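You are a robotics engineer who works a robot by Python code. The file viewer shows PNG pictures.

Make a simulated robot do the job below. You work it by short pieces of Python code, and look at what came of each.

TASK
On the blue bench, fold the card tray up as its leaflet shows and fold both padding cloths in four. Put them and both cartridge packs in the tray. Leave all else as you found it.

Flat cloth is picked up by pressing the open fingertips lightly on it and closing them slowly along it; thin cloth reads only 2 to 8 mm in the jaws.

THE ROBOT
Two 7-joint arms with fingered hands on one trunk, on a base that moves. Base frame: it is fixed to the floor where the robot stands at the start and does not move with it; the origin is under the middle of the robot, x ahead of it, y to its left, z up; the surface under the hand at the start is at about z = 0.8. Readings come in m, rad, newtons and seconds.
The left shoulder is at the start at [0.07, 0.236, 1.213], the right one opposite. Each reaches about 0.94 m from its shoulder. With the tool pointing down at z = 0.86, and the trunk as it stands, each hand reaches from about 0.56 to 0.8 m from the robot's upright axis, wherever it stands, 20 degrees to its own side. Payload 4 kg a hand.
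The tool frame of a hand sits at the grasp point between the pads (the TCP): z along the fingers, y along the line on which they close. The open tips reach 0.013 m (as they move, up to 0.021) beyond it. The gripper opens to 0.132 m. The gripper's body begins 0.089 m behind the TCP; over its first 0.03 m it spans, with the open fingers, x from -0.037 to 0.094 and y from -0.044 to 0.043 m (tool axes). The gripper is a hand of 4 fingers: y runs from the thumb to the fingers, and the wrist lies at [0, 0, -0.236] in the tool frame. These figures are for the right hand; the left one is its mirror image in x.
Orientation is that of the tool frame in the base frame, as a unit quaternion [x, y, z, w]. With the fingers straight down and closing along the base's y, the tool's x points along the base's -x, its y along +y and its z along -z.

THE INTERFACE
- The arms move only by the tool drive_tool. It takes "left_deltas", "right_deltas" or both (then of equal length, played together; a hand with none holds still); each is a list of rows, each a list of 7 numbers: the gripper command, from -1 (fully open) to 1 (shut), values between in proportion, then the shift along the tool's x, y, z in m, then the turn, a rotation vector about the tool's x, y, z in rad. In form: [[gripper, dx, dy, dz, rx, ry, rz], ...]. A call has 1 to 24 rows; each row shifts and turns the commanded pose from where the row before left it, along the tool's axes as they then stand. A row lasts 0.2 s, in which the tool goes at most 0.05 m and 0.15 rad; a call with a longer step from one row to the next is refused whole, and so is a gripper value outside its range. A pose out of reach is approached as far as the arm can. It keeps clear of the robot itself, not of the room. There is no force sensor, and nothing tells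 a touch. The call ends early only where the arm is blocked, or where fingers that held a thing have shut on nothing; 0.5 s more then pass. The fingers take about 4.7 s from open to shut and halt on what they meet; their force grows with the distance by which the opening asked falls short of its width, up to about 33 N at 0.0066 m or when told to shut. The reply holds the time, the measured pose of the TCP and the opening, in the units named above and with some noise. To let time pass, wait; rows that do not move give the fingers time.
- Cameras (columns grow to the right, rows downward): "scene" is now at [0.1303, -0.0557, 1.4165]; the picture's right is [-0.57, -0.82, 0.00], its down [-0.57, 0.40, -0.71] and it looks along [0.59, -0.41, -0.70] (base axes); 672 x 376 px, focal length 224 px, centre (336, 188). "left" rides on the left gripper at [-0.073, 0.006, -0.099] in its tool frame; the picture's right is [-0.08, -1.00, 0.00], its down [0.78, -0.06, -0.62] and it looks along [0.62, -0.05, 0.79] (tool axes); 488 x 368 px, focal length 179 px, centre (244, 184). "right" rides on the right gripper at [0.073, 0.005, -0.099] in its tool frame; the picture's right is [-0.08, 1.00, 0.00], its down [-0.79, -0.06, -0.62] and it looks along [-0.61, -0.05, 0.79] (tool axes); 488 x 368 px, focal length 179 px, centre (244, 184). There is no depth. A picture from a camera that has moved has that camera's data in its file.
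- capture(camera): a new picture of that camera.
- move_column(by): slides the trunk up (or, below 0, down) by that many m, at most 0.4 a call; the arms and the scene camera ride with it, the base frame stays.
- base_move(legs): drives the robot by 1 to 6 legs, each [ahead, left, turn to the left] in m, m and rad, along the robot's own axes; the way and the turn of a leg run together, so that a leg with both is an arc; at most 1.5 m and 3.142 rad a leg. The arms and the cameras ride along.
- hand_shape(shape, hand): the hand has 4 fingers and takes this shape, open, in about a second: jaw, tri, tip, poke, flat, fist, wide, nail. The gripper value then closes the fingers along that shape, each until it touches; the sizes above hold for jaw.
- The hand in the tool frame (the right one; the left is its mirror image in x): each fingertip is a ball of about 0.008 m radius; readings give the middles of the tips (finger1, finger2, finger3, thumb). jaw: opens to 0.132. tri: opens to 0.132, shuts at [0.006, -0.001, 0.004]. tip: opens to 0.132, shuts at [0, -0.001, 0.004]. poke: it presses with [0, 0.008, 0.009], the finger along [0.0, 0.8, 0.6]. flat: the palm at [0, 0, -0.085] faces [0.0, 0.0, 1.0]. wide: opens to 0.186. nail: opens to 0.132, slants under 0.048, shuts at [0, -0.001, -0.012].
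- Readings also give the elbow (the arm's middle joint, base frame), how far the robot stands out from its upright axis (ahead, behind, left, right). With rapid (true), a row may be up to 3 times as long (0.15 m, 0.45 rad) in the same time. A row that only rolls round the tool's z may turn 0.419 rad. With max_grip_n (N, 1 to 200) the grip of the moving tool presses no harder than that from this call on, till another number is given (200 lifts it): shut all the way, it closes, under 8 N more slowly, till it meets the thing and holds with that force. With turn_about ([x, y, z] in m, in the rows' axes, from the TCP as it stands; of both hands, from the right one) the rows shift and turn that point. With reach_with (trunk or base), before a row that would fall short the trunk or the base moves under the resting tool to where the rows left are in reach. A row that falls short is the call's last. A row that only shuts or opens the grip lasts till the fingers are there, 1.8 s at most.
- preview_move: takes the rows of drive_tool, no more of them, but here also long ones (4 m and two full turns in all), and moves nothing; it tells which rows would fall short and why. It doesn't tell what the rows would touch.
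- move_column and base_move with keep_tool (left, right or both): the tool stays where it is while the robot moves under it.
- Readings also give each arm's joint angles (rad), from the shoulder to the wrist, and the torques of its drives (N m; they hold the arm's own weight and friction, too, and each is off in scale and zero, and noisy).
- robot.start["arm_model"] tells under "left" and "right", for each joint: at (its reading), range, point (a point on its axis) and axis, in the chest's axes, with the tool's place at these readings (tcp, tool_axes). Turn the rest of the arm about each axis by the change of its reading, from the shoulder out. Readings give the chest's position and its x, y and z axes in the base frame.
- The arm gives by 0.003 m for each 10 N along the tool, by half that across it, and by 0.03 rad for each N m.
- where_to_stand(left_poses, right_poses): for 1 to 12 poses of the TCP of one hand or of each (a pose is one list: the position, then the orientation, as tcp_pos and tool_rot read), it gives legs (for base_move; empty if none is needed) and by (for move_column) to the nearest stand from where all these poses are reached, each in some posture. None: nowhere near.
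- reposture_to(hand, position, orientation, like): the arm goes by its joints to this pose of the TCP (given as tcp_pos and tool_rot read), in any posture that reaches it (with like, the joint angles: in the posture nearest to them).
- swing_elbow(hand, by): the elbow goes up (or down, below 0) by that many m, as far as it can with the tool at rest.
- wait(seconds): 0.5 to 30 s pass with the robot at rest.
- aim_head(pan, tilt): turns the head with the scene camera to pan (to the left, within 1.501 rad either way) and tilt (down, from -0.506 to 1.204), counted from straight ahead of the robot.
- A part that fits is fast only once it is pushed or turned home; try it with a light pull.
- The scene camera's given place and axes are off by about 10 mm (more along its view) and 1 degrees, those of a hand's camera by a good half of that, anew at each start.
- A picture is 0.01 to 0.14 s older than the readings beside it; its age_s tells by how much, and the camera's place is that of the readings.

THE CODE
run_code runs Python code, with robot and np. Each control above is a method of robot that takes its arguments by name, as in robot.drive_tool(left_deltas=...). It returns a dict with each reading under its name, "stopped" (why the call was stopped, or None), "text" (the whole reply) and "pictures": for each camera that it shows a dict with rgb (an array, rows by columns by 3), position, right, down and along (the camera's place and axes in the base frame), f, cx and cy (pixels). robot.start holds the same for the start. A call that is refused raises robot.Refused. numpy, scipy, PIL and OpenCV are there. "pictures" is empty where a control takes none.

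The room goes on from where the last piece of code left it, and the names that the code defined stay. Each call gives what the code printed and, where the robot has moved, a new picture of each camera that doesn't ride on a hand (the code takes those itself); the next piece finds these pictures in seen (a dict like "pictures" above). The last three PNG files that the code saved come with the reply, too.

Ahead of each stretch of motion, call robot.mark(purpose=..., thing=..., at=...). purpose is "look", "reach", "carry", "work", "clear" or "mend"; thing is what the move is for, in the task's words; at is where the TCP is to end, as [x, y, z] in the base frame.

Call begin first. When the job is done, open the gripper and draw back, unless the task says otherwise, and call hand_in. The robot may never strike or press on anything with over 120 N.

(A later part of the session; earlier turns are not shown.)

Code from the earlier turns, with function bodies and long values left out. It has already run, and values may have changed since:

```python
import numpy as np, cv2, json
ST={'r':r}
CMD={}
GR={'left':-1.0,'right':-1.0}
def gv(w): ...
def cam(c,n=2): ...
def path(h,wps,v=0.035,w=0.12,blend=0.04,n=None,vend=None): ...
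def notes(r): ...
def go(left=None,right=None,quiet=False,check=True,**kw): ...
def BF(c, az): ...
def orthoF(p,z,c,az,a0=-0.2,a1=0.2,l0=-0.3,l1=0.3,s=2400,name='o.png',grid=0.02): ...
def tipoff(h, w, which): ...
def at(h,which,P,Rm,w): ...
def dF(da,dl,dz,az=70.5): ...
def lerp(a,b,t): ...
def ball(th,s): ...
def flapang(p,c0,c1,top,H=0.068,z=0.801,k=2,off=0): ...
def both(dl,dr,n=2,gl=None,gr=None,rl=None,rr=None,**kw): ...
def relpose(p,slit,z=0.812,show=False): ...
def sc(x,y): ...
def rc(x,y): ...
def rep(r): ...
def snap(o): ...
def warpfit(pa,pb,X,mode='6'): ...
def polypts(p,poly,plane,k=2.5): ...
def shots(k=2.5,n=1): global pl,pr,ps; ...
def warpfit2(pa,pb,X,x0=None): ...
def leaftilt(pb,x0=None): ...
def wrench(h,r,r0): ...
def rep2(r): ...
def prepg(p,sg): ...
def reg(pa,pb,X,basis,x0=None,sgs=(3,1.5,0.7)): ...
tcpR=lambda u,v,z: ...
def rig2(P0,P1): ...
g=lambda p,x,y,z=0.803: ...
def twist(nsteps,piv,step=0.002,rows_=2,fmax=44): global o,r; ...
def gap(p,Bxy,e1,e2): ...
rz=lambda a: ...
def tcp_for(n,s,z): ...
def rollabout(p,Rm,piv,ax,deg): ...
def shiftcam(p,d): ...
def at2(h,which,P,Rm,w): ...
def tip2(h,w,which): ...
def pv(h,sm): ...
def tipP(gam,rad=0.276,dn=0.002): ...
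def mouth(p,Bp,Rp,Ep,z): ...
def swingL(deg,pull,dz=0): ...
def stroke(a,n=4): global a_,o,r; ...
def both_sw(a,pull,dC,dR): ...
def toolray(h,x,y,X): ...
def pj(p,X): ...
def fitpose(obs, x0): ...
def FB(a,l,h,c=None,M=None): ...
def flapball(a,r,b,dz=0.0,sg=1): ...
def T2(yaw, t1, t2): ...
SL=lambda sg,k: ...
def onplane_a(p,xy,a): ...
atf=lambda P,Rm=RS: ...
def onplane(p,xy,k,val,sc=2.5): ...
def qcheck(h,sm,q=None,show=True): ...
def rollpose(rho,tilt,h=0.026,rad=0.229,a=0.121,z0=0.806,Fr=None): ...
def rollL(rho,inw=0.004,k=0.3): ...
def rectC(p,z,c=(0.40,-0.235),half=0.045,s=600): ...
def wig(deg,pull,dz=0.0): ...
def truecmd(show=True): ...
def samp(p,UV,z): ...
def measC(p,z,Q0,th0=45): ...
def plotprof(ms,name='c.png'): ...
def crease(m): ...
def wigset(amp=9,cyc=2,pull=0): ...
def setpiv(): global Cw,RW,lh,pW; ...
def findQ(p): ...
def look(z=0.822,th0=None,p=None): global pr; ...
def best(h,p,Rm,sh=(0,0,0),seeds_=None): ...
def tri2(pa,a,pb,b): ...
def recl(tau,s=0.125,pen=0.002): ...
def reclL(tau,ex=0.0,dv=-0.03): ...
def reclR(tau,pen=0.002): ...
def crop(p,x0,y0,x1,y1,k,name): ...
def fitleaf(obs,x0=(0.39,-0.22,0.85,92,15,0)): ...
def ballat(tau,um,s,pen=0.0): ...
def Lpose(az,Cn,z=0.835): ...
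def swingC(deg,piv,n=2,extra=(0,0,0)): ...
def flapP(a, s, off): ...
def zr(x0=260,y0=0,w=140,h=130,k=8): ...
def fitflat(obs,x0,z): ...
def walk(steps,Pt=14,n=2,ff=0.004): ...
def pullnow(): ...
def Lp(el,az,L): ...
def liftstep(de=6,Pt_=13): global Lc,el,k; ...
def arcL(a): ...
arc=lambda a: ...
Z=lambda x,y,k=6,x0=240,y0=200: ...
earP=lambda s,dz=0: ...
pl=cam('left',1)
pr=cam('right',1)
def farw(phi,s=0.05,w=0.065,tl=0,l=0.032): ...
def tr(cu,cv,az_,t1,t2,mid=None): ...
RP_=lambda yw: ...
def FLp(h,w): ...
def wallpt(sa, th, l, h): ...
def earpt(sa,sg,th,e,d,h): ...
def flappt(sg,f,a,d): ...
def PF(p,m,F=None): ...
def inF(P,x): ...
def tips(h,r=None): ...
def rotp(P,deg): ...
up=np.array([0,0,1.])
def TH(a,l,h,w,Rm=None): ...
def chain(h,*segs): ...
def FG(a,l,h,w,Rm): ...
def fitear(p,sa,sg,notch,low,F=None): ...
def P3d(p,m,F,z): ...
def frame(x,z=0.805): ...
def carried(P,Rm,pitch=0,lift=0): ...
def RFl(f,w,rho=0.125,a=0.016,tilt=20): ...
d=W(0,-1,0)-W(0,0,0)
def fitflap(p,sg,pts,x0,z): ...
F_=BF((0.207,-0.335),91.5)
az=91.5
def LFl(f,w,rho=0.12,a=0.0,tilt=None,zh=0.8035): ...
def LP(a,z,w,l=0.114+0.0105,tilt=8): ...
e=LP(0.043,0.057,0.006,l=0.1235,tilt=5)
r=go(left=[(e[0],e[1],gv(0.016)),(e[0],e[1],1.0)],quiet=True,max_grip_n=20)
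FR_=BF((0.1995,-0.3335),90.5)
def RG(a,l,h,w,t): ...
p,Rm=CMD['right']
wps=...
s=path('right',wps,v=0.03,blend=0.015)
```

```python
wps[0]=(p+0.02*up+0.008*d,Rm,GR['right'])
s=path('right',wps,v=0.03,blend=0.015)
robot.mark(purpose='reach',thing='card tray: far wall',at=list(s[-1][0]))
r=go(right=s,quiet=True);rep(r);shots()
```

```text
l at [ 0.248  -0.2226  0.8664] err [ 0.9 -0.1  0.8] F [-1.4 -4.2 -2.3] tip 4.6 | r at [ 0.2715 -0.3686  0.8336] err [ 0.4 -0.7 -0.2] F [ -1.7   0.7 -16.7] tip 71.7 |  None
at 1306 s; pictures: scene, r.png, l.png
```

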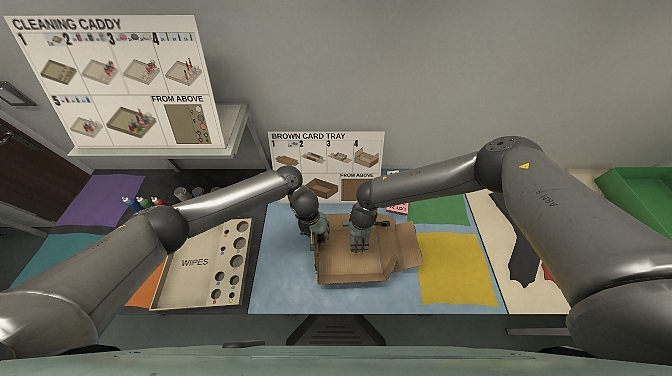

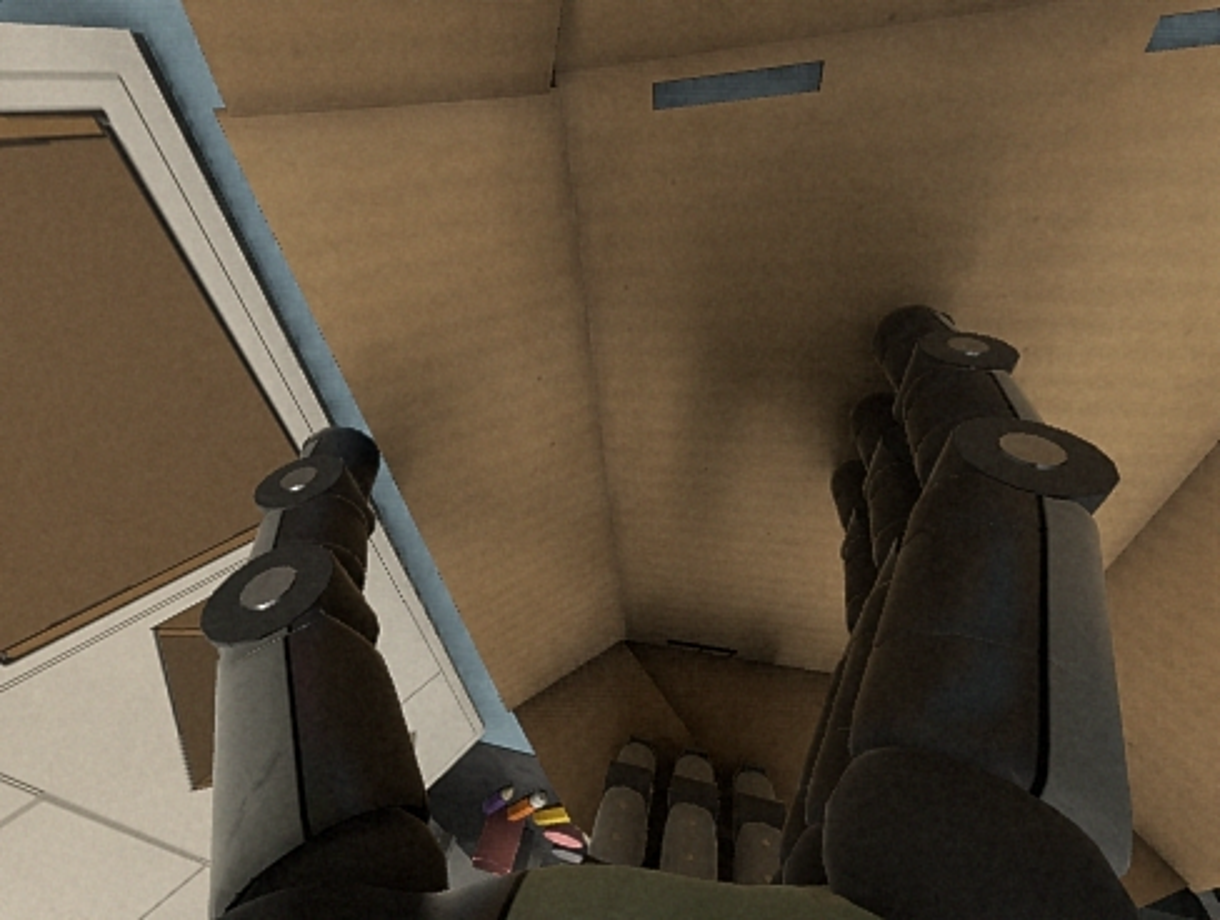

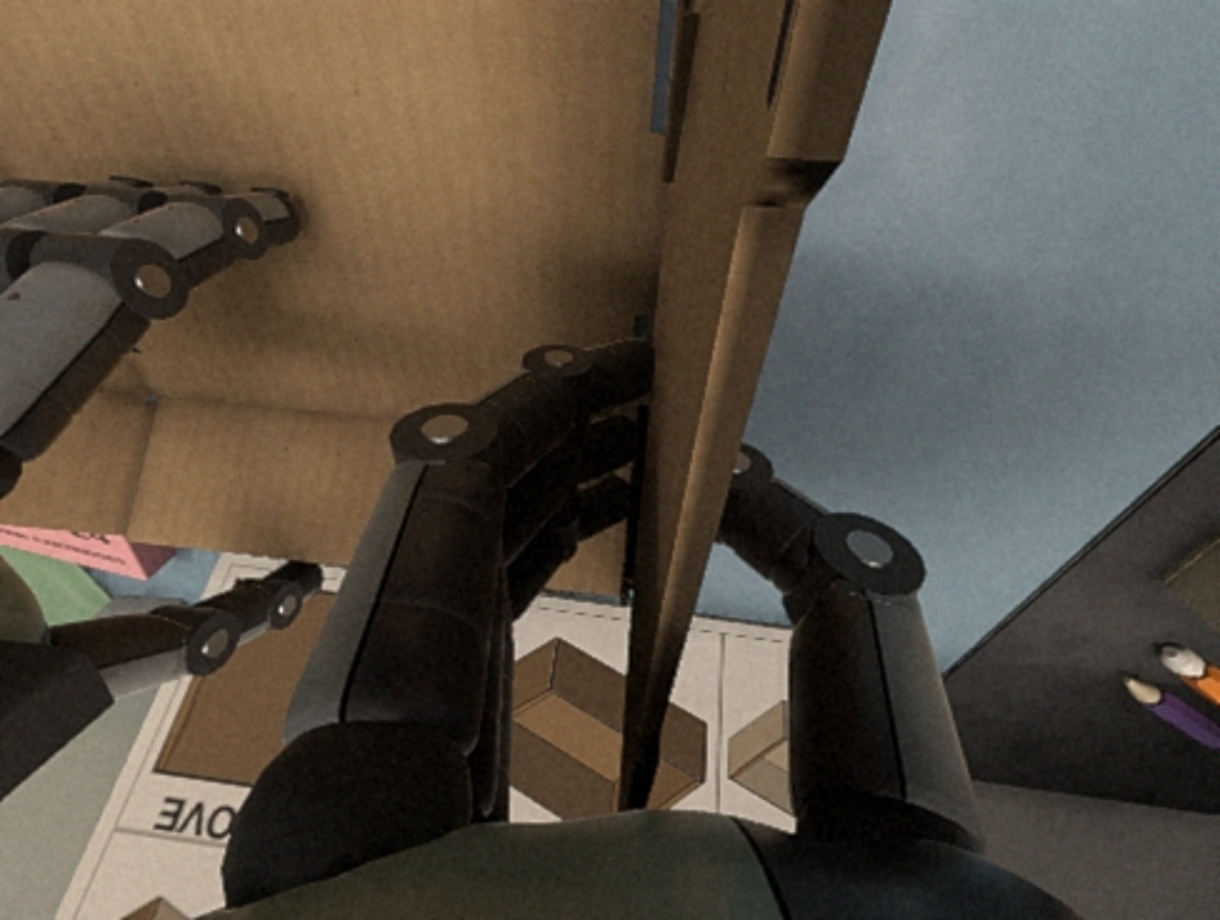

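```python
obs2=[(pr,2.5,(653,97),SL(-1,0)),(pr,2.5,(822,76),SL(-1,1)),(pr,2.5,(1152,34),SL(-1,2)),(pr,2.5,(669,642),SL(1,0)),(pr,2.5,(736,652),SL(1,1))]
fitpose(obs2,(0.2,-0.33,0.8015,90,0,0))
x2=fitflat(obs2,(0.21,-0.33,93),0.8015);print([inF(t,x2).tolist() for t in tips('right')])
F2=BF(x2[:2],x2[2])
for th in (45,55,65): print(th,P3d(pr,wallpt(1,th,-0.109,0.066),F2,0.8015),P3d(pr,wallpt(1,th,0.109,0.066),F2,0.8015))
r=go(right=path('right',[RG(0.0,-0.035,-0.008,0.132,-12)],n=3),quiet=True);rep(r)
```

```text
[ 0.2011 -0.334   0.8064 90.836   3.2016  1.7301] rms 0.58
flat [ 0.2    -0.3339 90.9813] rms 2.24
[[-0.0005, -0.0588, 0.0082], [-0.0004, -0.0356, 0.0082], [0.0, -0.0122, 0.0077], [0.1447, -0.0361, 0.0401]]
45 [201. 159.] [504. 697.]
55 [202. 159.] [515. 716.]
65 [218. 158.] [531. 734.]
l at [ 0.2477 -0.2226  0.8659] err [ 0.6 -0.   0.3] F [-1.3 -3.8 -4.6] tip 4.6 | r at [ 0.2728 -0.3684  0.827 ] err [ 1.7 -0.5  5.2] F [-1.7 -0.7 -4.1] tip 71.7 |  None
at 1307 s; pictures: scene
```

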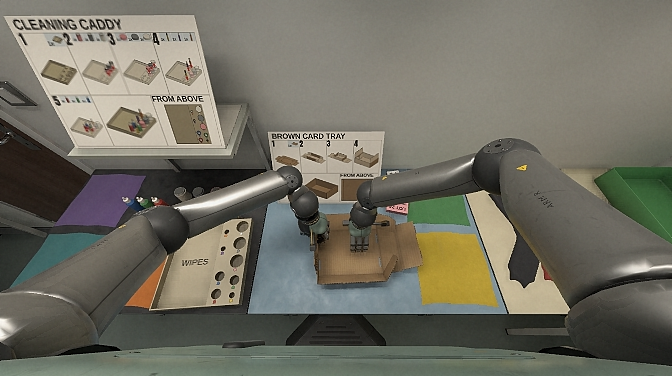

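```python
e=LP(0.043,0.057,0.017,l=0.1235,tilt=5)
sL=[(CMD['left'][0],CMD['left'][1],1.0)]+path('left',[e],n=3)
sR=chain('right',([RG(0,-0.035,-0.012,0.132,-12)],dict(n=2)),([RG(0,-0.035,-0.012,0.115,-14)],dict(n=4)),([RG(0,-0.035,-0.011,0.09,-20)],dict(n=8)))
robot.mark(purpose='work',thing='card tray: far wall upright',at=list(sR[-1][0]))
try: r=go(left=sL,right=sR,quiet=True,max_grip_n=10)
except RuntimeError as ex: print(ex)
r=ST['r'];rep(r);print(r['left_gripper_width'],r['right_gripper_width'],[inF(t,x2).tolist() for t in tips('right')]);shots()
```

```text
l at [ 0.2473 -0.2277  0.8673] err [0.1 0.3 1.2] F [-1.4 -2.  -1.7] tip 12.3 | r at [ 0.2527 -0.3689  0.8355] err [ 4.8 -0.8 14.2] F [ 0.  -5.8 20.9] tip 62.1 |  None
0.0195 0.1157 [[-0.0051, -0.0592, 0.003], [-0.0042, -0.0361, 0.0045], [-0.0034, -0.0123, 0.0043], [0.1154, -0.0365, 0.0454]]
at 1310 s; pictures: scene, r.png, l.png
```

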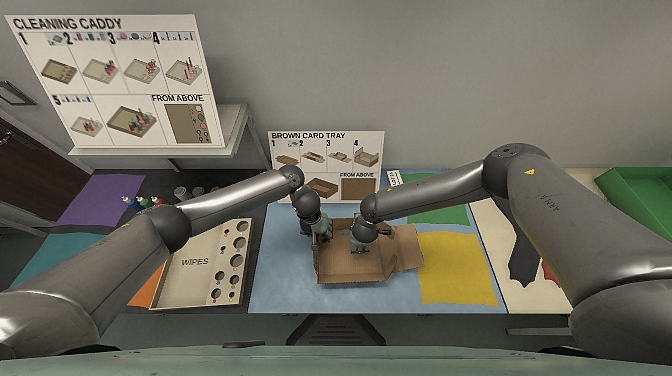

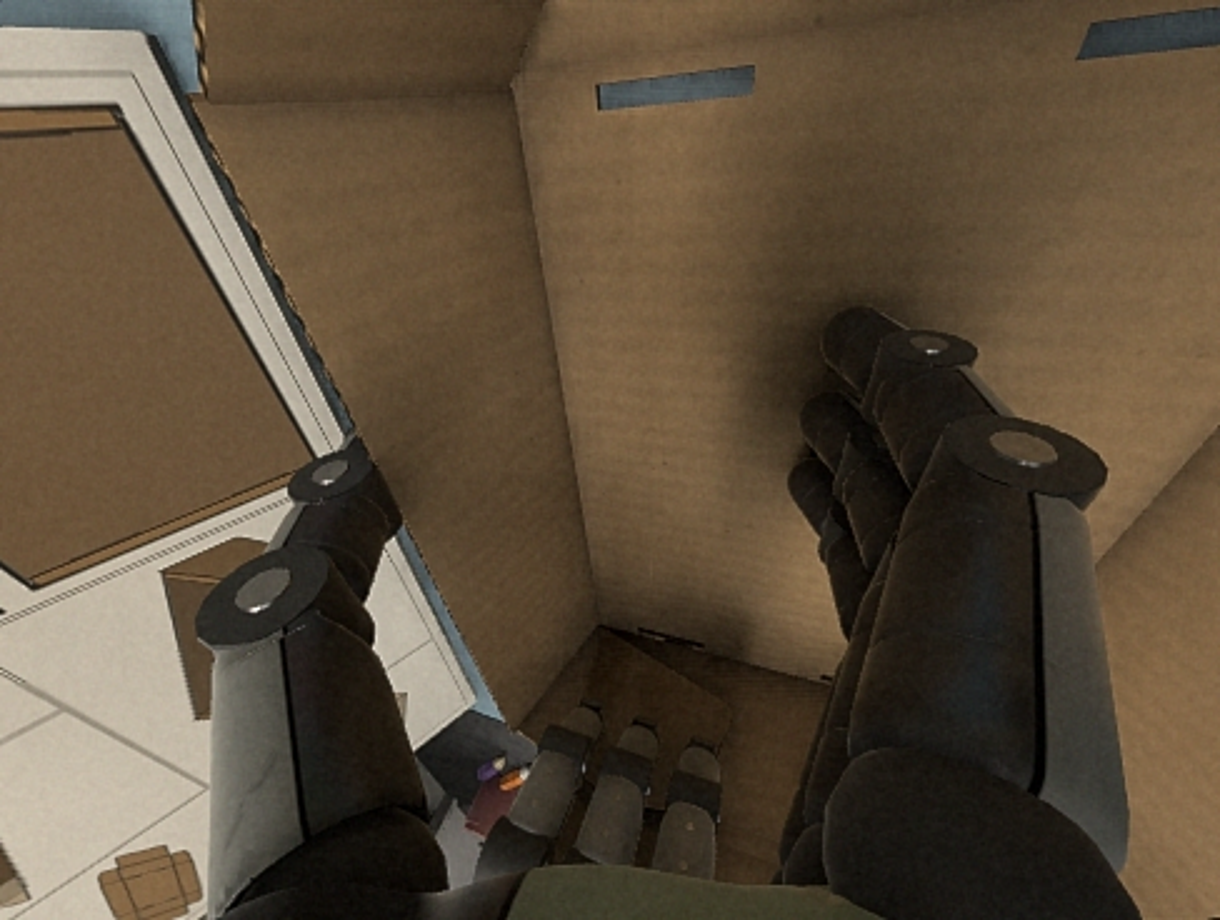

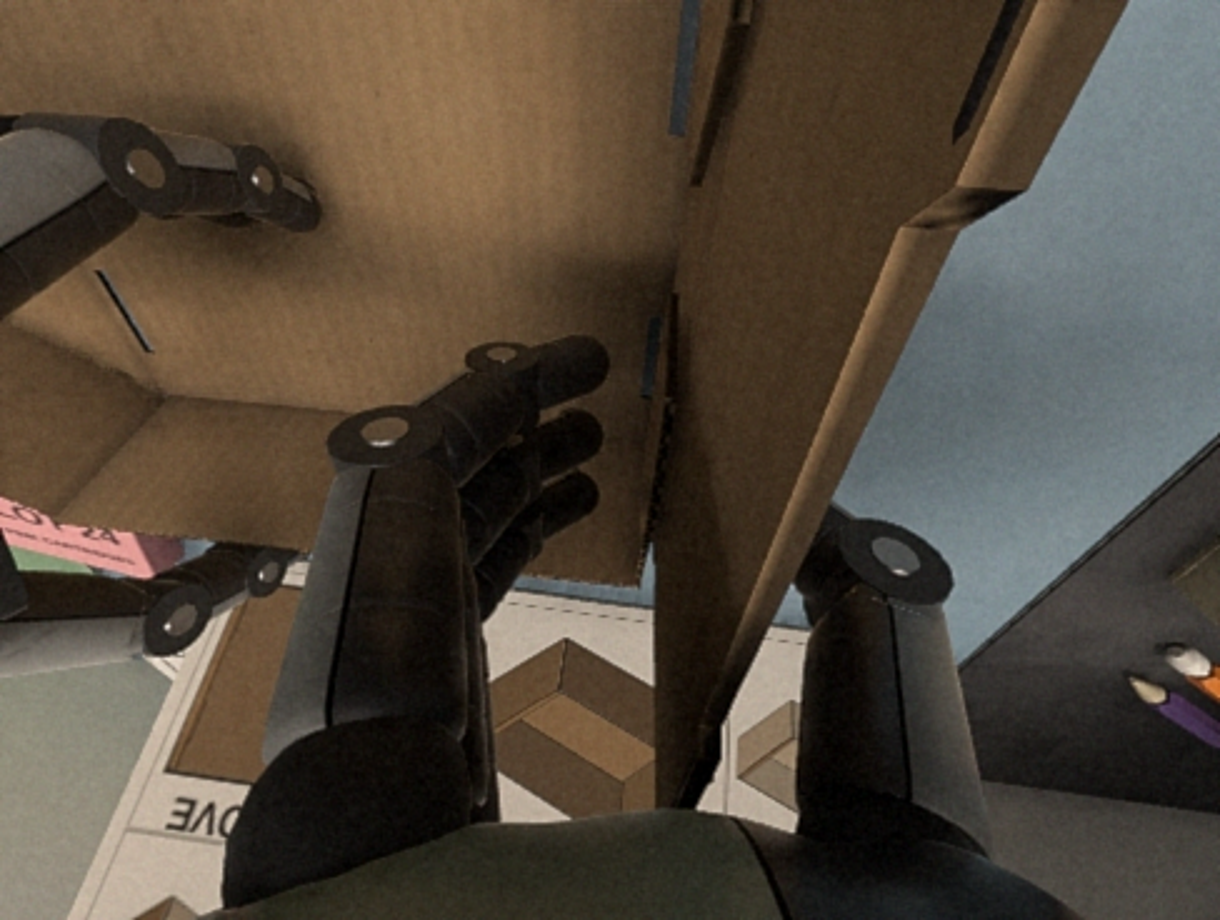

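```python
obs2=[(pr,2.5,(598,97),SL(-1,0)),(pr,2.5,(754,78),SL(-1,1)),(pr,2.5,(1084,42),SL(-1,2)),(pr,2.5,(640,630),SL(1,0)),(pr,2.5,(704,646),SL(1,1))]
fitpose(obs2,(0.2,-0.33,0.8015,90,0,0))
x2=fitflat(obs2,(0.21,-0.33,93),0.8025);F2=BF(x2[:2],x2[2]);print([inF(t,x2).tolist() for t in tips('right')],[inF(t,x2).tolist() for t in tips('left')])
for th in (60,70,80,90): print(th,P3d(pr,wallpt(1,th,-0.109,0.066),F2,0.8015),P3d(pr,wallpt(1,th,0.109,0.066),F2,0.8015))
print(notes(r),np.round(r['right_fingertips'],4))
```

```text
[ 0.1993 -0.3343  0.8073 90.4974  3.6333  1.4779] rms 0.61
flat [ 0.1985 -0.3342 90.5226] rms 1.85
[[-0.0032, -0.0589, 0.003], [-0.0024, -0.0358, 0.0045], [-0.0019, -0.012, 0.0043], [0.1172, -0.0353, 0.0454]] [[0.0269, 0.09, 0.0575], [0.0506, 0.0898, 0.0585], [0.0732, 0.0905, 0.0579], [0.0495, 0.1266, 0.0556]]
60 [162. 152.] [489. 693.]
70 [172. 151.] [503. 710.]
80 [201. 149.] [521. 724.]
90 [249. 144.] [542. 734.]
["left joints allow a turn about the tool's z of: [4.538, -2.269]", "right joints allow a turn about the tool's z of: [6.283, -2.967]"] [[ 0.0237  0.0625  0.0074]
 [ 0.0006  0.0613  0.0065]
 [-0.0232  0.0608  0.0071]
 [ 0.0003 -0.0651  0.0043]]
at 1310 s; pictures: none, as the robot has not moved
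```

```python
e=RG(-0.001,-0.035,-0.008,0.088,-20)
try: r=go(right=[(e[0],e[1],gv(0.086))]*4,quiet=True,max_grip_n=25)
except RuntimeError as ex: print(ex)
r=ST['r'];rep(r);print(r['left_gripper_width'],r['right_gripper_width'],[inF(t,x2).tolist() for t in tips('right')]);shots()
```

```text
l at [ 0.2478 -0.2275  0.8671] err [0.6 0.5 1. ] F [-2.4 -3.5 -2.6] tip 12.1 | r at [ 0.2493 -0.369   0.8278] err [ 3.3 -0.9  3.8] F [ 2.1 -1.8 -5.2] tip 36.5 |  None
0.0211 0.0554 [[0.016, -0.0575, 0.003], [0.0147, -0.0358, 0.0036], [0.0168, -0.0126, 0.0038], [0.084, -0.0356, 0.03]]
at 1311 s; pictures: scene, r.png, l.png
```

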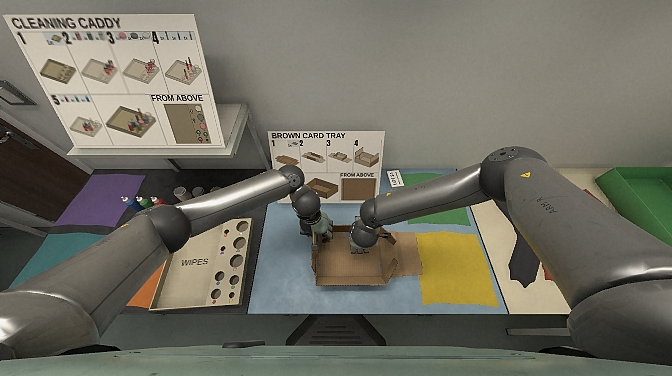

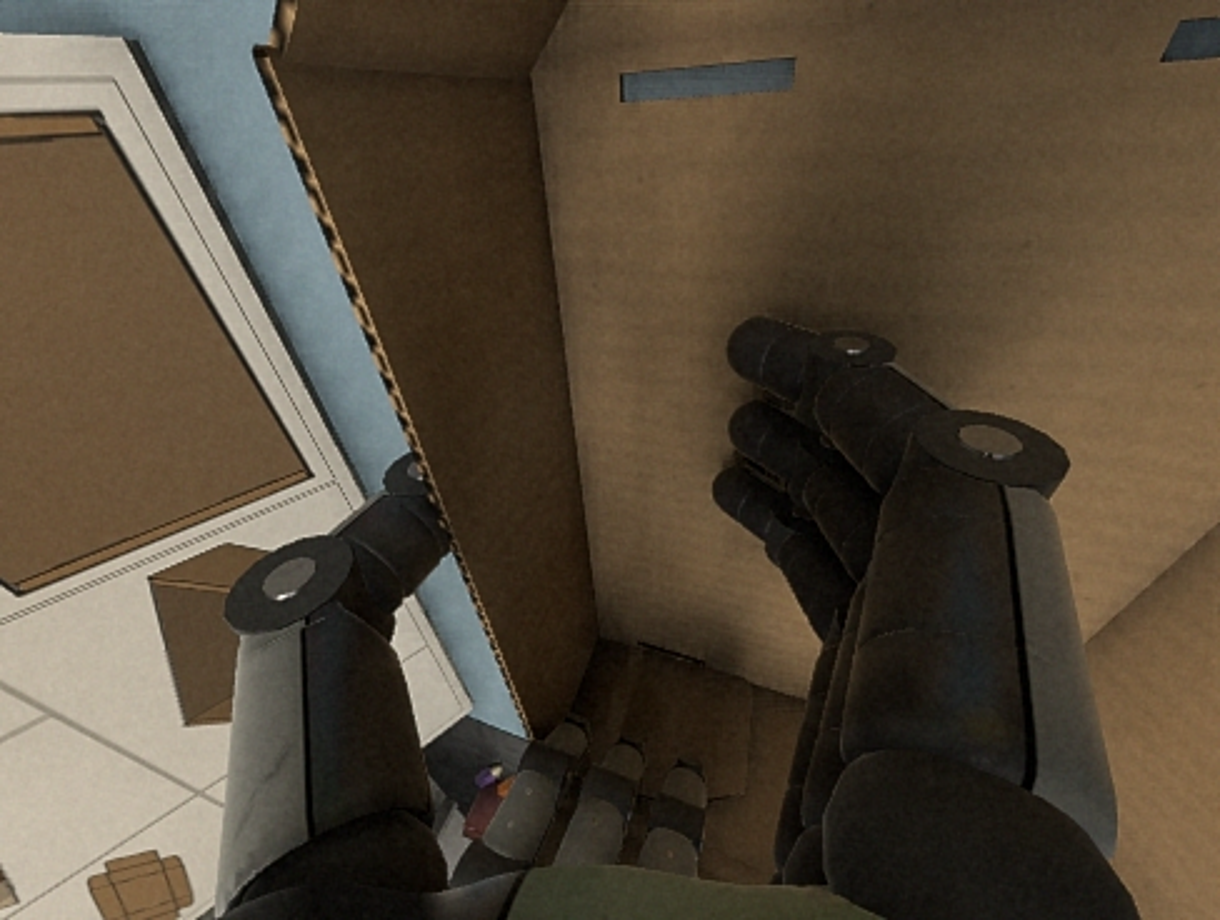

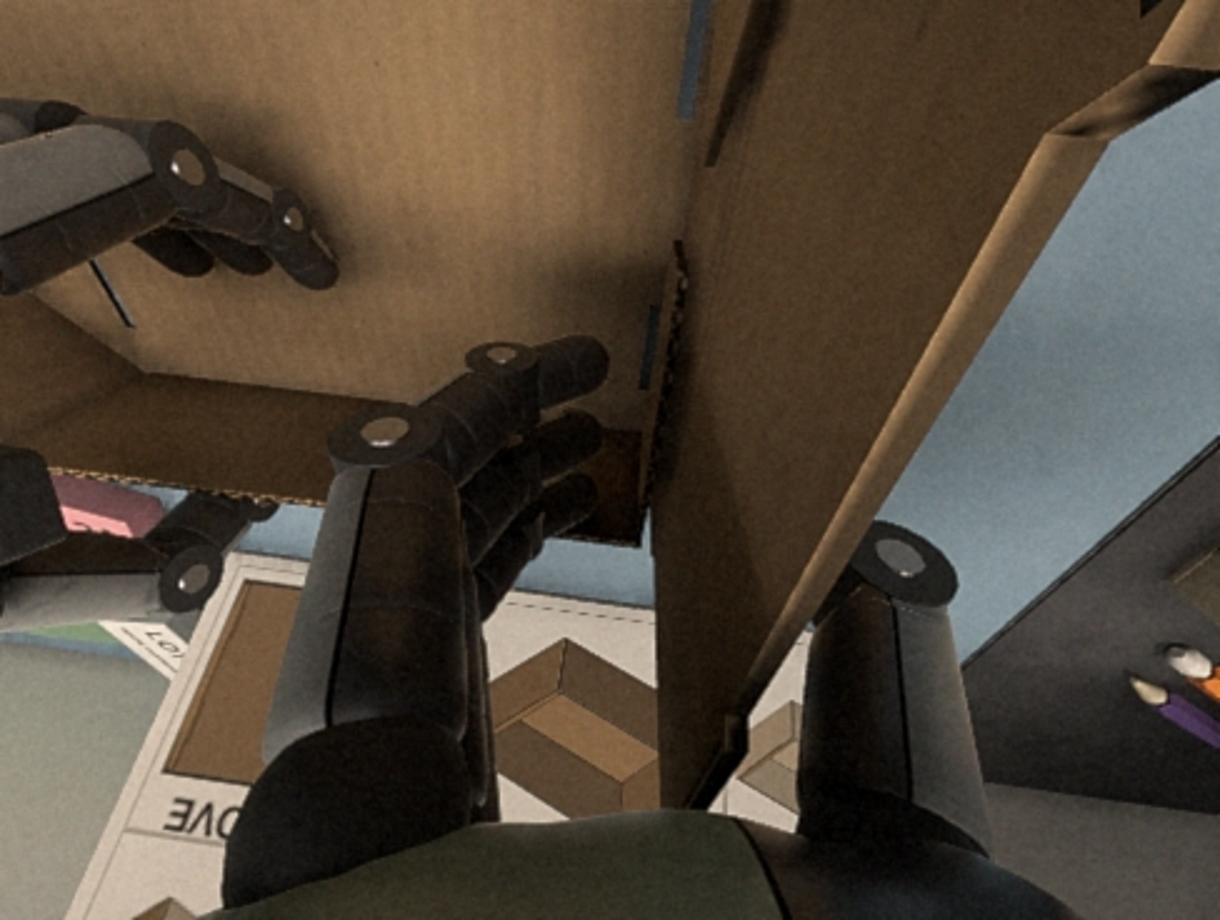

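```python
obs2=[(pr,2.5,(621,88),SL(-1,0)),(pr,2.5,(794,72),SL(-1,1)),(pr,2.5,(1172,41),SL(-1,2)),(pr,2.5,(640,645),SL(1,0)),(pr,2.5,(703,663),SL(1,1))]
fitpose(obs2,(0.2,-0.33,0.8015,90,0,0))
x2=fitflat(obs2,(0.21,-0.33,93),0.8025);F2=BF(x2[:2],x2[2]);print([inF(t,x2).tolist() for t in tips('right')],[inF(t,x2).tolist() for t in tips('left')])
for th in (80,90,95): print(th,P3d(pr,wallpt(1,th,-0.109,0.066),F2,0.8015),P3d(pr,wallpt(1,th,0.109,0.066),F2,0.8015))
obs=[(pl,2.5,(645,389),SL(1,0)),(pl,2.5,(654,306),SL(1,1)),(pl,2.5,(686,121),SL(1,2)),(pl,2.5,(131,326),SL(-1,0)),(pl,2.5,(92,262),SL(-1,1))]
x=fitflat(obs,(0.2,-0.33,90),0.805);print([inF(t,x).tolist() for t in tips('left')])
fitpose(obs,(0.2,-0.33,0.805,90,0,0))
```

```text
[ 0.1921 -0.3342  0.8072 88.586   3.8381  1.6769] rms 0.83
flat [ 0.191  -0.3341 88.6529] rms 2.11
[[0.0253, -0.0569, 0.003], [0.0233, -0.0352, 0.0036], [0.0246, -0.012, 0.0038], [0.0925, -0.0328, 0.03]] [[0.0319, 0.0911, 0.0573], [0.0556, 0.0916, 0.0583], [0.0781, 0.0931, 0.0577], [0.053, 0.1282, 0.0564]]
80 [174. 129.] [514. 739.]
90 [226. 125.] [536. 751.]
95 [262. 122.] [548. 755.]
flat [ 0.2037 -0.3341 91.7513] rms 2.8
[[0.024, 0.0897, 0.0573], [0.0477, 0.0889, 0.0583], [0.0703, 0.0892, 0.0577], [0.0471, 0.1256, 0.0564]]
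[ 0.2035 -0.3343  0.8031 91.835  -3.8592  0.6706] rms 2.73
at 1311 s; pictures: none, as the robot has not moved
```

```python
e=LP(0.039,0.056,0.006,l=0.1225,tilt=5)
r=go(left=[(e[0],e[1],gv(0.014)),(e[0],e[1],1.0)],quiet=True,max_grip_n=25);rep(r);print(r['left_gripper_width'],np.round(r['left_fingertips'],4));shots()
```

```text
t 1313.2 stopped stopped in row 2 (right hand): the held thing left the tool; the commanded pose is now the measured one
left [ 0.4347 -0.052   0.8662] err mm [0.6 0.5 1.6] rot [-0.001 -0.004 -0.003] w 0.0104 q [ 0.77  0.4  -1.29  1.46 -1.28 -0.66  0.85] tau [12.69, 1.47, 3.35, 6.61, 0.12, -0.3, 0.11]
right [ 0.4203 -0.1954  0.8332] err mm [6.8 0.1 9.2] rot [ 0.009  0.002 -0.004] w 0.085 q [ 1.18  0.31 -2.18  1.62 -0.7  -0.74 -0.38] tau [7.31, 0.12, 0.42, 4.18, -1.14, 2.11, -0.14]
Traceback (most recent call last):
  File "code378", line 2, in <module>
    r=go(left=[(e[0],e[1],gv(0.014)),(e[0],e[1],1.0)],quiet=True,max_grip_n=25);rep(r);print(r['left_gripper_width'],np.round(r['left_fingertips'],4));shots()
RuntimeError: cut short: stopped in row 2 (right hand): the held thing left the tool; the commanded pose is now the measured one ["left joints allow a turn about the tool's z of: [4.538, -2.269]", 'stopped in row 2 (right hand): the held thing left the tool; the commanded pose is now the measured one']
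at 1313 s; pictures: scene
```

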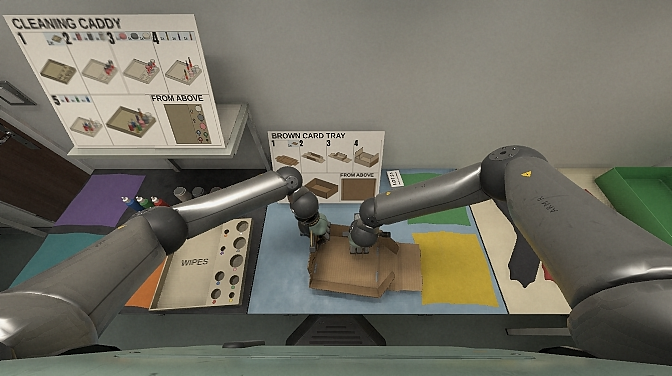

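```python
shots();ps=cam('scene',2);crop(ps,250,170,450,310,6,'s.png');r=ST['r'];rep(r);print(np.round(r['left_fingertips'],4),np.round(r['right_fingertips'],4),GR)
```

```text
l at [ 0.2436 -0.223   0.8662] err [0. 0. 0.] F [-2.8 -4.9 -1.5] tip 2.7 | r at [ 0.2527 -0.3669  0.8332] err [0. 0. 0.] F [ 4.6 -0.1  1.8] tip 53.1 |  stopped in row 2 (right hand): the held thing left the tool; the commanded pose is now the measured one
[[-0.0229  0.0038  0.0017]
 [ 0.0004  0.0066  0.0046]
 [ 0.023   0.0103  0.0038]
 [ 0.0004 -0.0113  0.0005]] [[ 0.0231  0.0553  0.0056]
 [ 0.0004  0.0541  0.005 ]
 [-0.0229  0.0543  0.0046]
 [ 0.0004 -0.0521  0.0034]] {'left': 1.0, 'right': -0.30303030303030276}
at 1313 s; pictures: r.png, l.png, s.png
```

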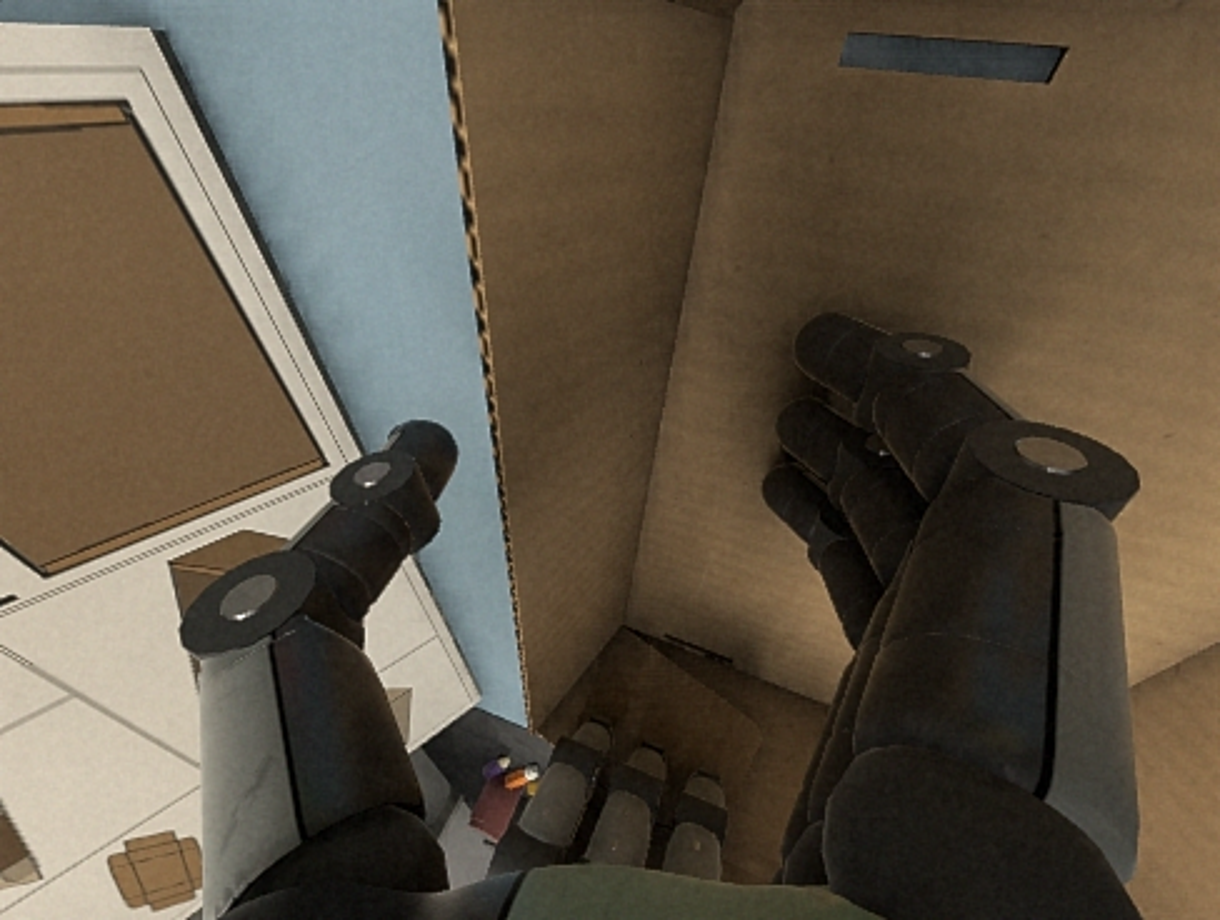

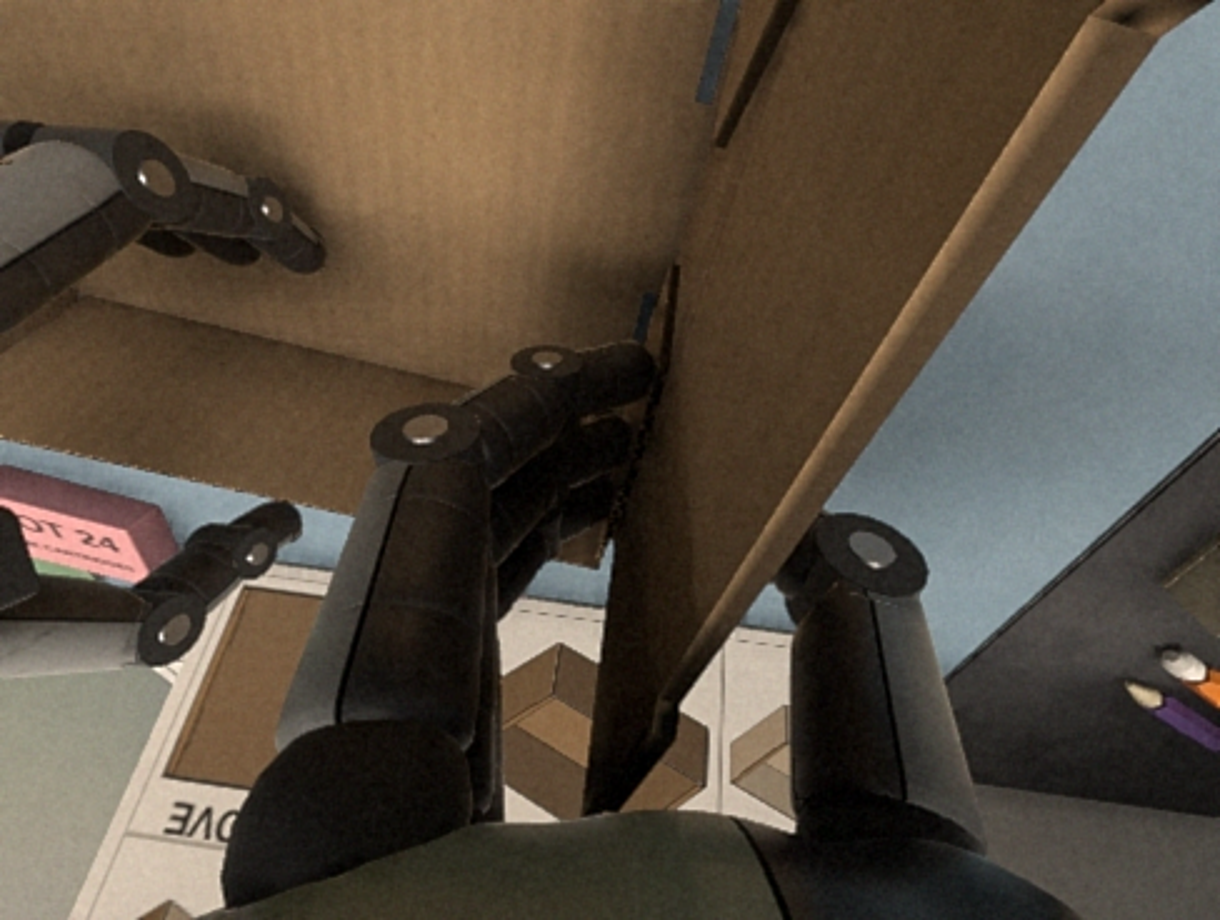

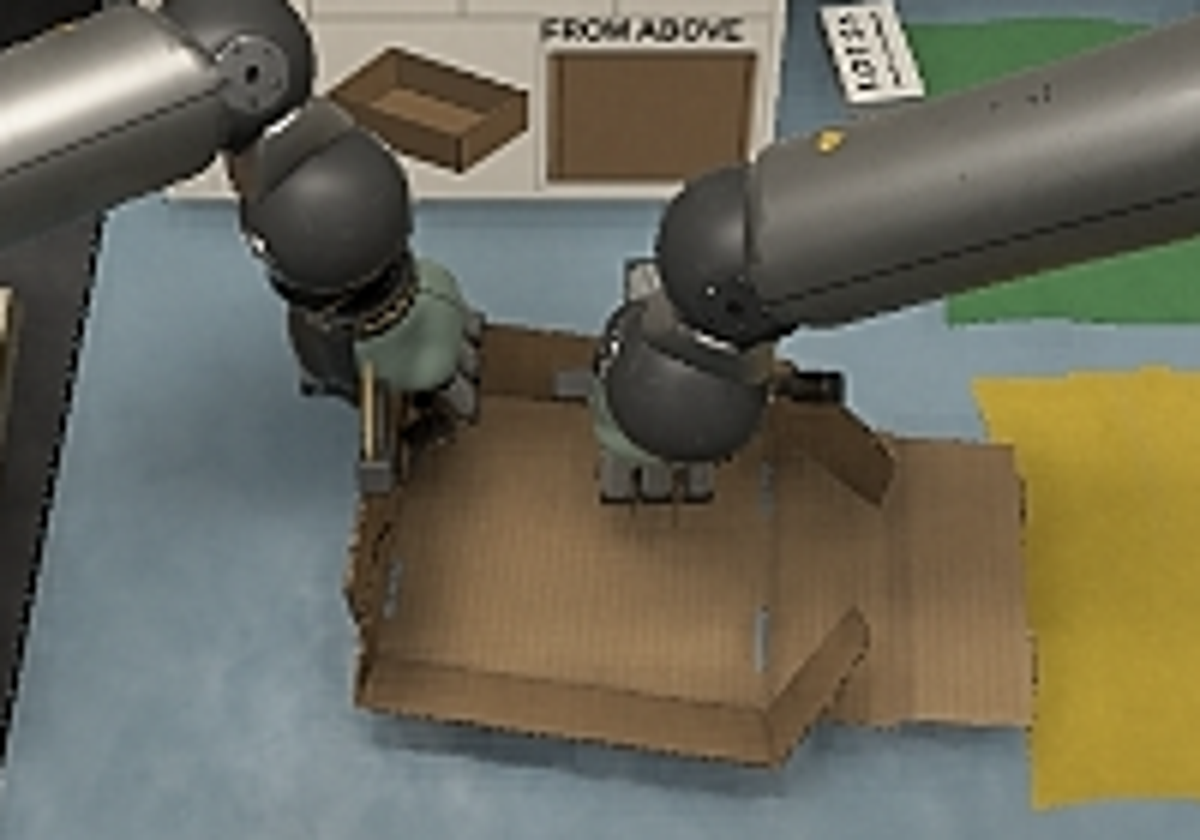

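```python
obs2=[(pr,2.5,(844,49),SL(-1,0)),(pr,2.5,(1059,65),SL(-1,1)),(pr,2.5,(666,636),SL(1,0)),(pr,2.5,(732,661),SL(1,1)),(pr,2.5,(626,627),(0.0875,0.1075,0)),(pr,2.5,(734,15),(0.0875,-0.109,0))]
fitpose(obs2,(0.2,-0.33,0.8015,85,0,0))
x2=fitflat(obs2,(0.21,-0.33,83),0.8025);F2=BF(x2[:2],x2[2]);print([inF(t,x2).tolist() for t in tips('right')],[inF(t,x2).tolist() for t in tips('left')])
for th in (70,80,90): print(th,P3d(pr,wallpt(1,th,-0.06,0.066),F2,0.8015),P3d(pr,wallpt(1,th,0.109,0.066),F2,0.8015))
k=6;S=lambda x,y:(x/k+250,y/k+170)
obs=[(ps,1,S(766,465),SL(-1,0)),(ps,1,S(766,515),SL(-1,1)),(ps,1,S(763,610),SL(-1,2)),(ps,1,S(760,670),SL(-1,3)),(ps,1,S(396,560),SL(1,2)),(ps,1,S(388,616),SL(1,3))]
xs=fitflat(obs,(0.2,-0.33,85),0.803)
```

```text
[ 0.1667 -0.3273  0.7944 80.2925 -4.3409  5.8151] rms 3.35
flat [ 0.1681 -0.3266 80.3897] rms 5.57
[[0.0447, -0.0568, 0.003], [0.0417, -0.0343, 0.0042], [0.0374, -0.0114, 0.0047], [0.1397, -0.0175, 0.0417]] [[0.0355, 0.1065, 0.0587], [0.059, 0.1079, 0.0562], [0.0818, 0.1087, 0.0574], [0.0555, 0.1258, 0.0587]]
70 [452. 378.] [519. 707.]
80 [498. 402.] [539. 725.]
90 [555. 423.] [562. 738.]
flat [ 0.1731 -0.3267 82.6043] rms 0.39
at 1313 s; pictures: none, as the robot has not moved
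```

```python
FR_=BF((0.170,-0.3267),81.5);xr=np.array([0.170,-0.3267,81.5])
def RG(a,l,h,w,t): return at('right','f2',FR_(a,l,0.8095+h),T2(xr[2]+90,t,0),w)
GR['right']=gv(0.088)
p,Rm=CMD['right']
s=chain('right',([(p+0.006*up,Rm,gv(0.09)),RG(0.004,-0.035,0.004,0.108,-20)],dict(n=6,blend=0.004)),([RG(0.004,-0.035,-0.014,0.108,-20)],dict(n=3)))
robot.mark(purpose='mend',thing='card tray: far wall upright',at=list(s[-1][0]))
r=go(right=s,quiet=True,max_grip_n=16);rep(r);print(r['left_gripper_width'],r['right_gripper_width'],[inF(t,xr).tolist() for t in tips('right')]);shots()
```

```text
l at [ 0.2434 -0.2234  0.8667] err [-0.2 -0.3  0.5] F [-0.6 -4.1 -1.7] tip 2.5 | r at [ 0.2216 -0.3708  0.8325] err [-3.1 -0.5 11.1] F [-5.7 -6.8 34.5] tip 60.4 |  None
0.0083 0.105 [[0.001, -0.0594, 0.0036], [0.0019, -0.037, 0.0041], [0.0028, -0.0137, 0.005], [0.1194, -0.0352, 0.0411]]
at 1316 s; pictures: scene, r.png, l.png
```

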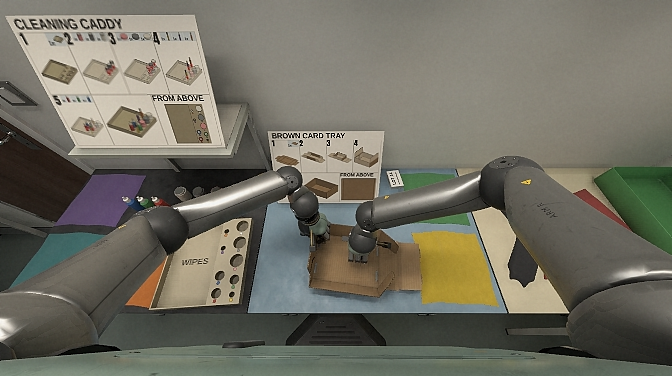

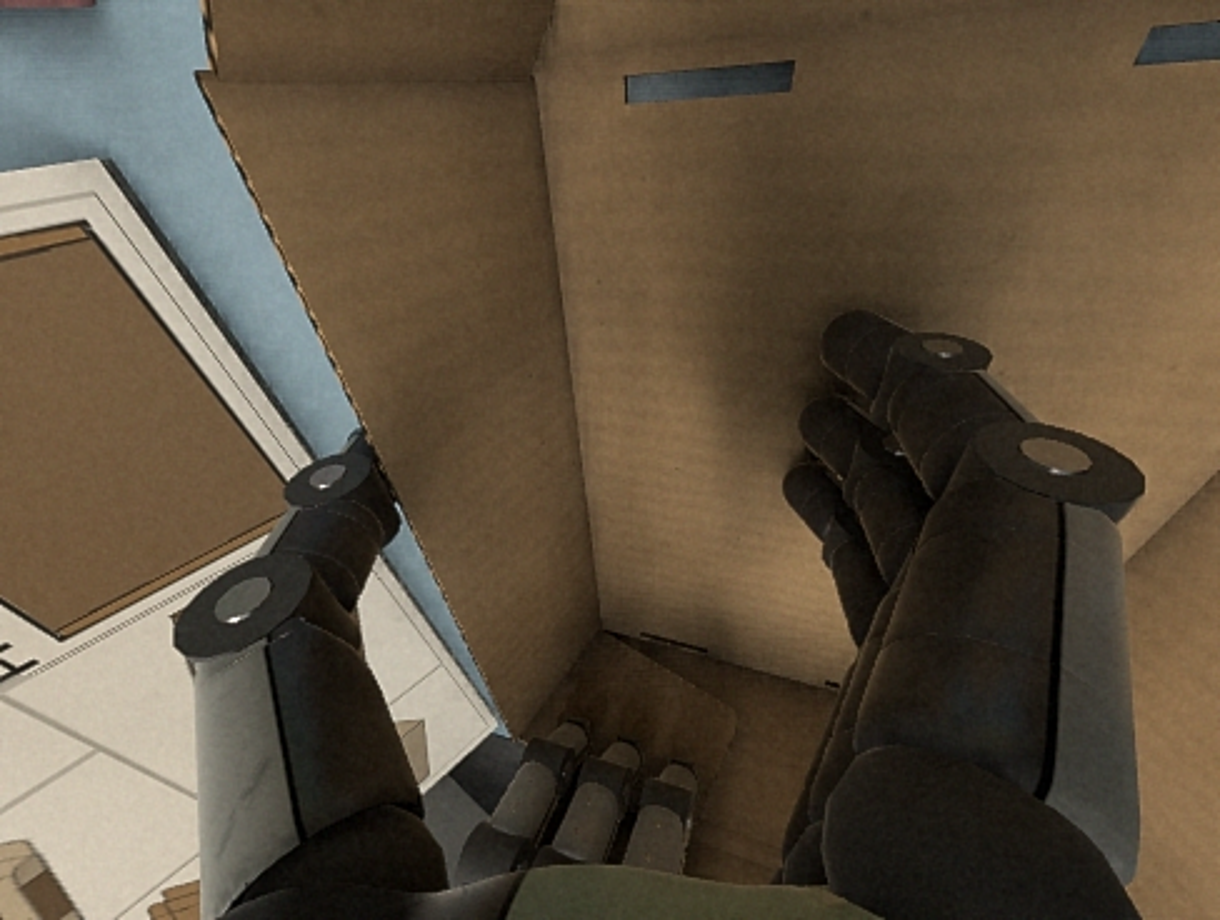

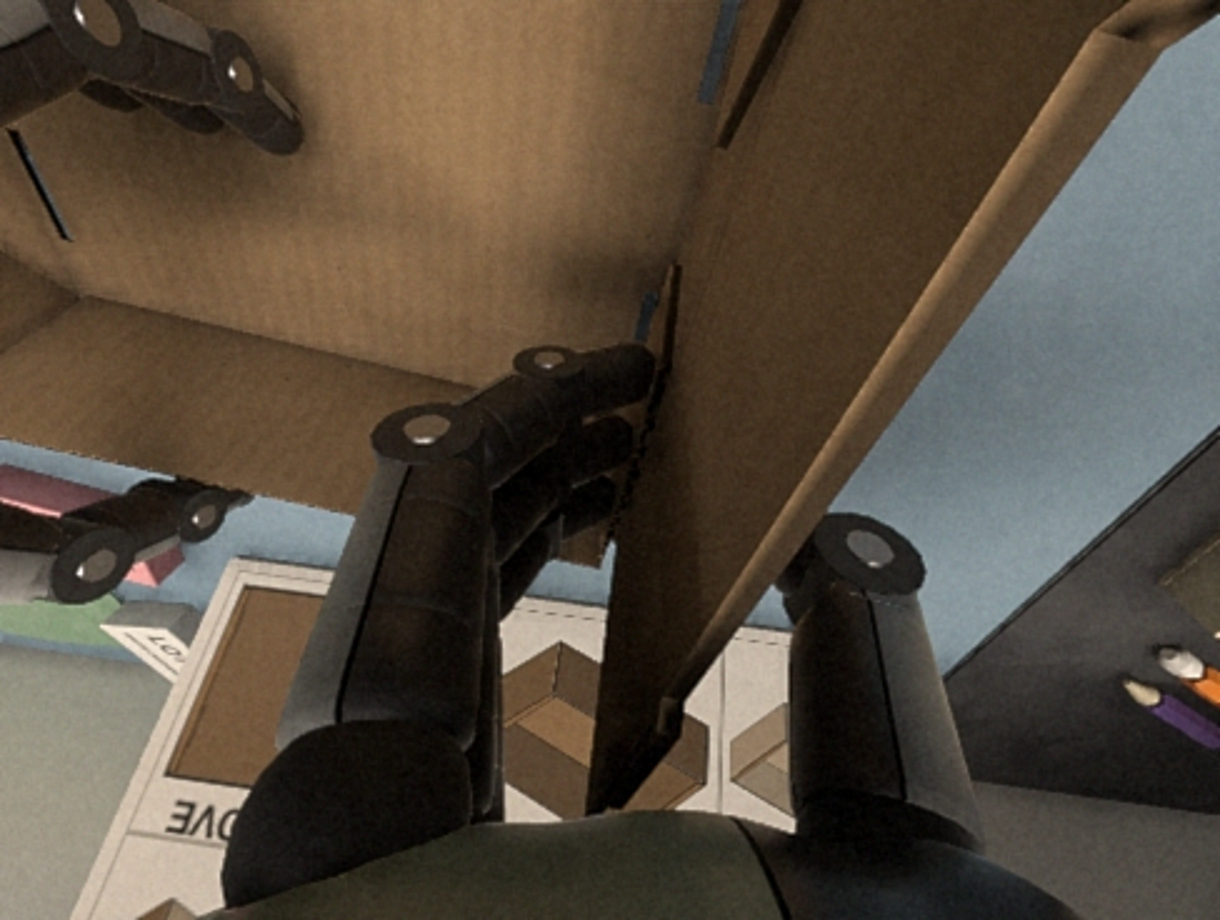

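```python
F_=BF((0.1755,-0.3275),82.3);az=82.3
e=LP(0.040,0.056,0.017,l=0.1235,tilt=5)
GR['left']=gv(0.006)
sL=chain('left',([(CMD['left'][0],CMD['left'][1],gv(0.017))],dict(n=2)),([e],dict(n=3)))
sR=chain('right',([RG(0.004,-0.035,-0.011,0.108,-20)],dict(n=4)),([RG(0.002,-0.035,-0.011,0.084,-20)],dict(n=7)))
try: r=go(left=sL,right=sR,quiet=True,max_grip_n=16)
except RuntimeError as ex: print(ex)
r=ST['r'];rep(r);print(r['left_gripper_width'],r['right_gripper_width'],[inF(t,xr).tolist() for t in tips('right')]);shots()
```

```text
l at [ 0.2293 -0.2249  0.8641] err [-0.  3. -1.] F [-0.9  1.3 -2.2] tip 7.4 | r at [ 0.211  -0.3689  0.8302] err [-0.6 -0.6  9.9] F [-1.5 -8.6 33.1] tip 47.9 |  None
0.0161 0.0816 [[0.0009, -0.0596, 0.0043], [0.0032, -0.0362, 0.0037], [0.0023, -0.0129, 0.0047], [0.0951, -0.0355, 0.0363]]
at 1320 s; pictures: scene, r.png, l.png
```

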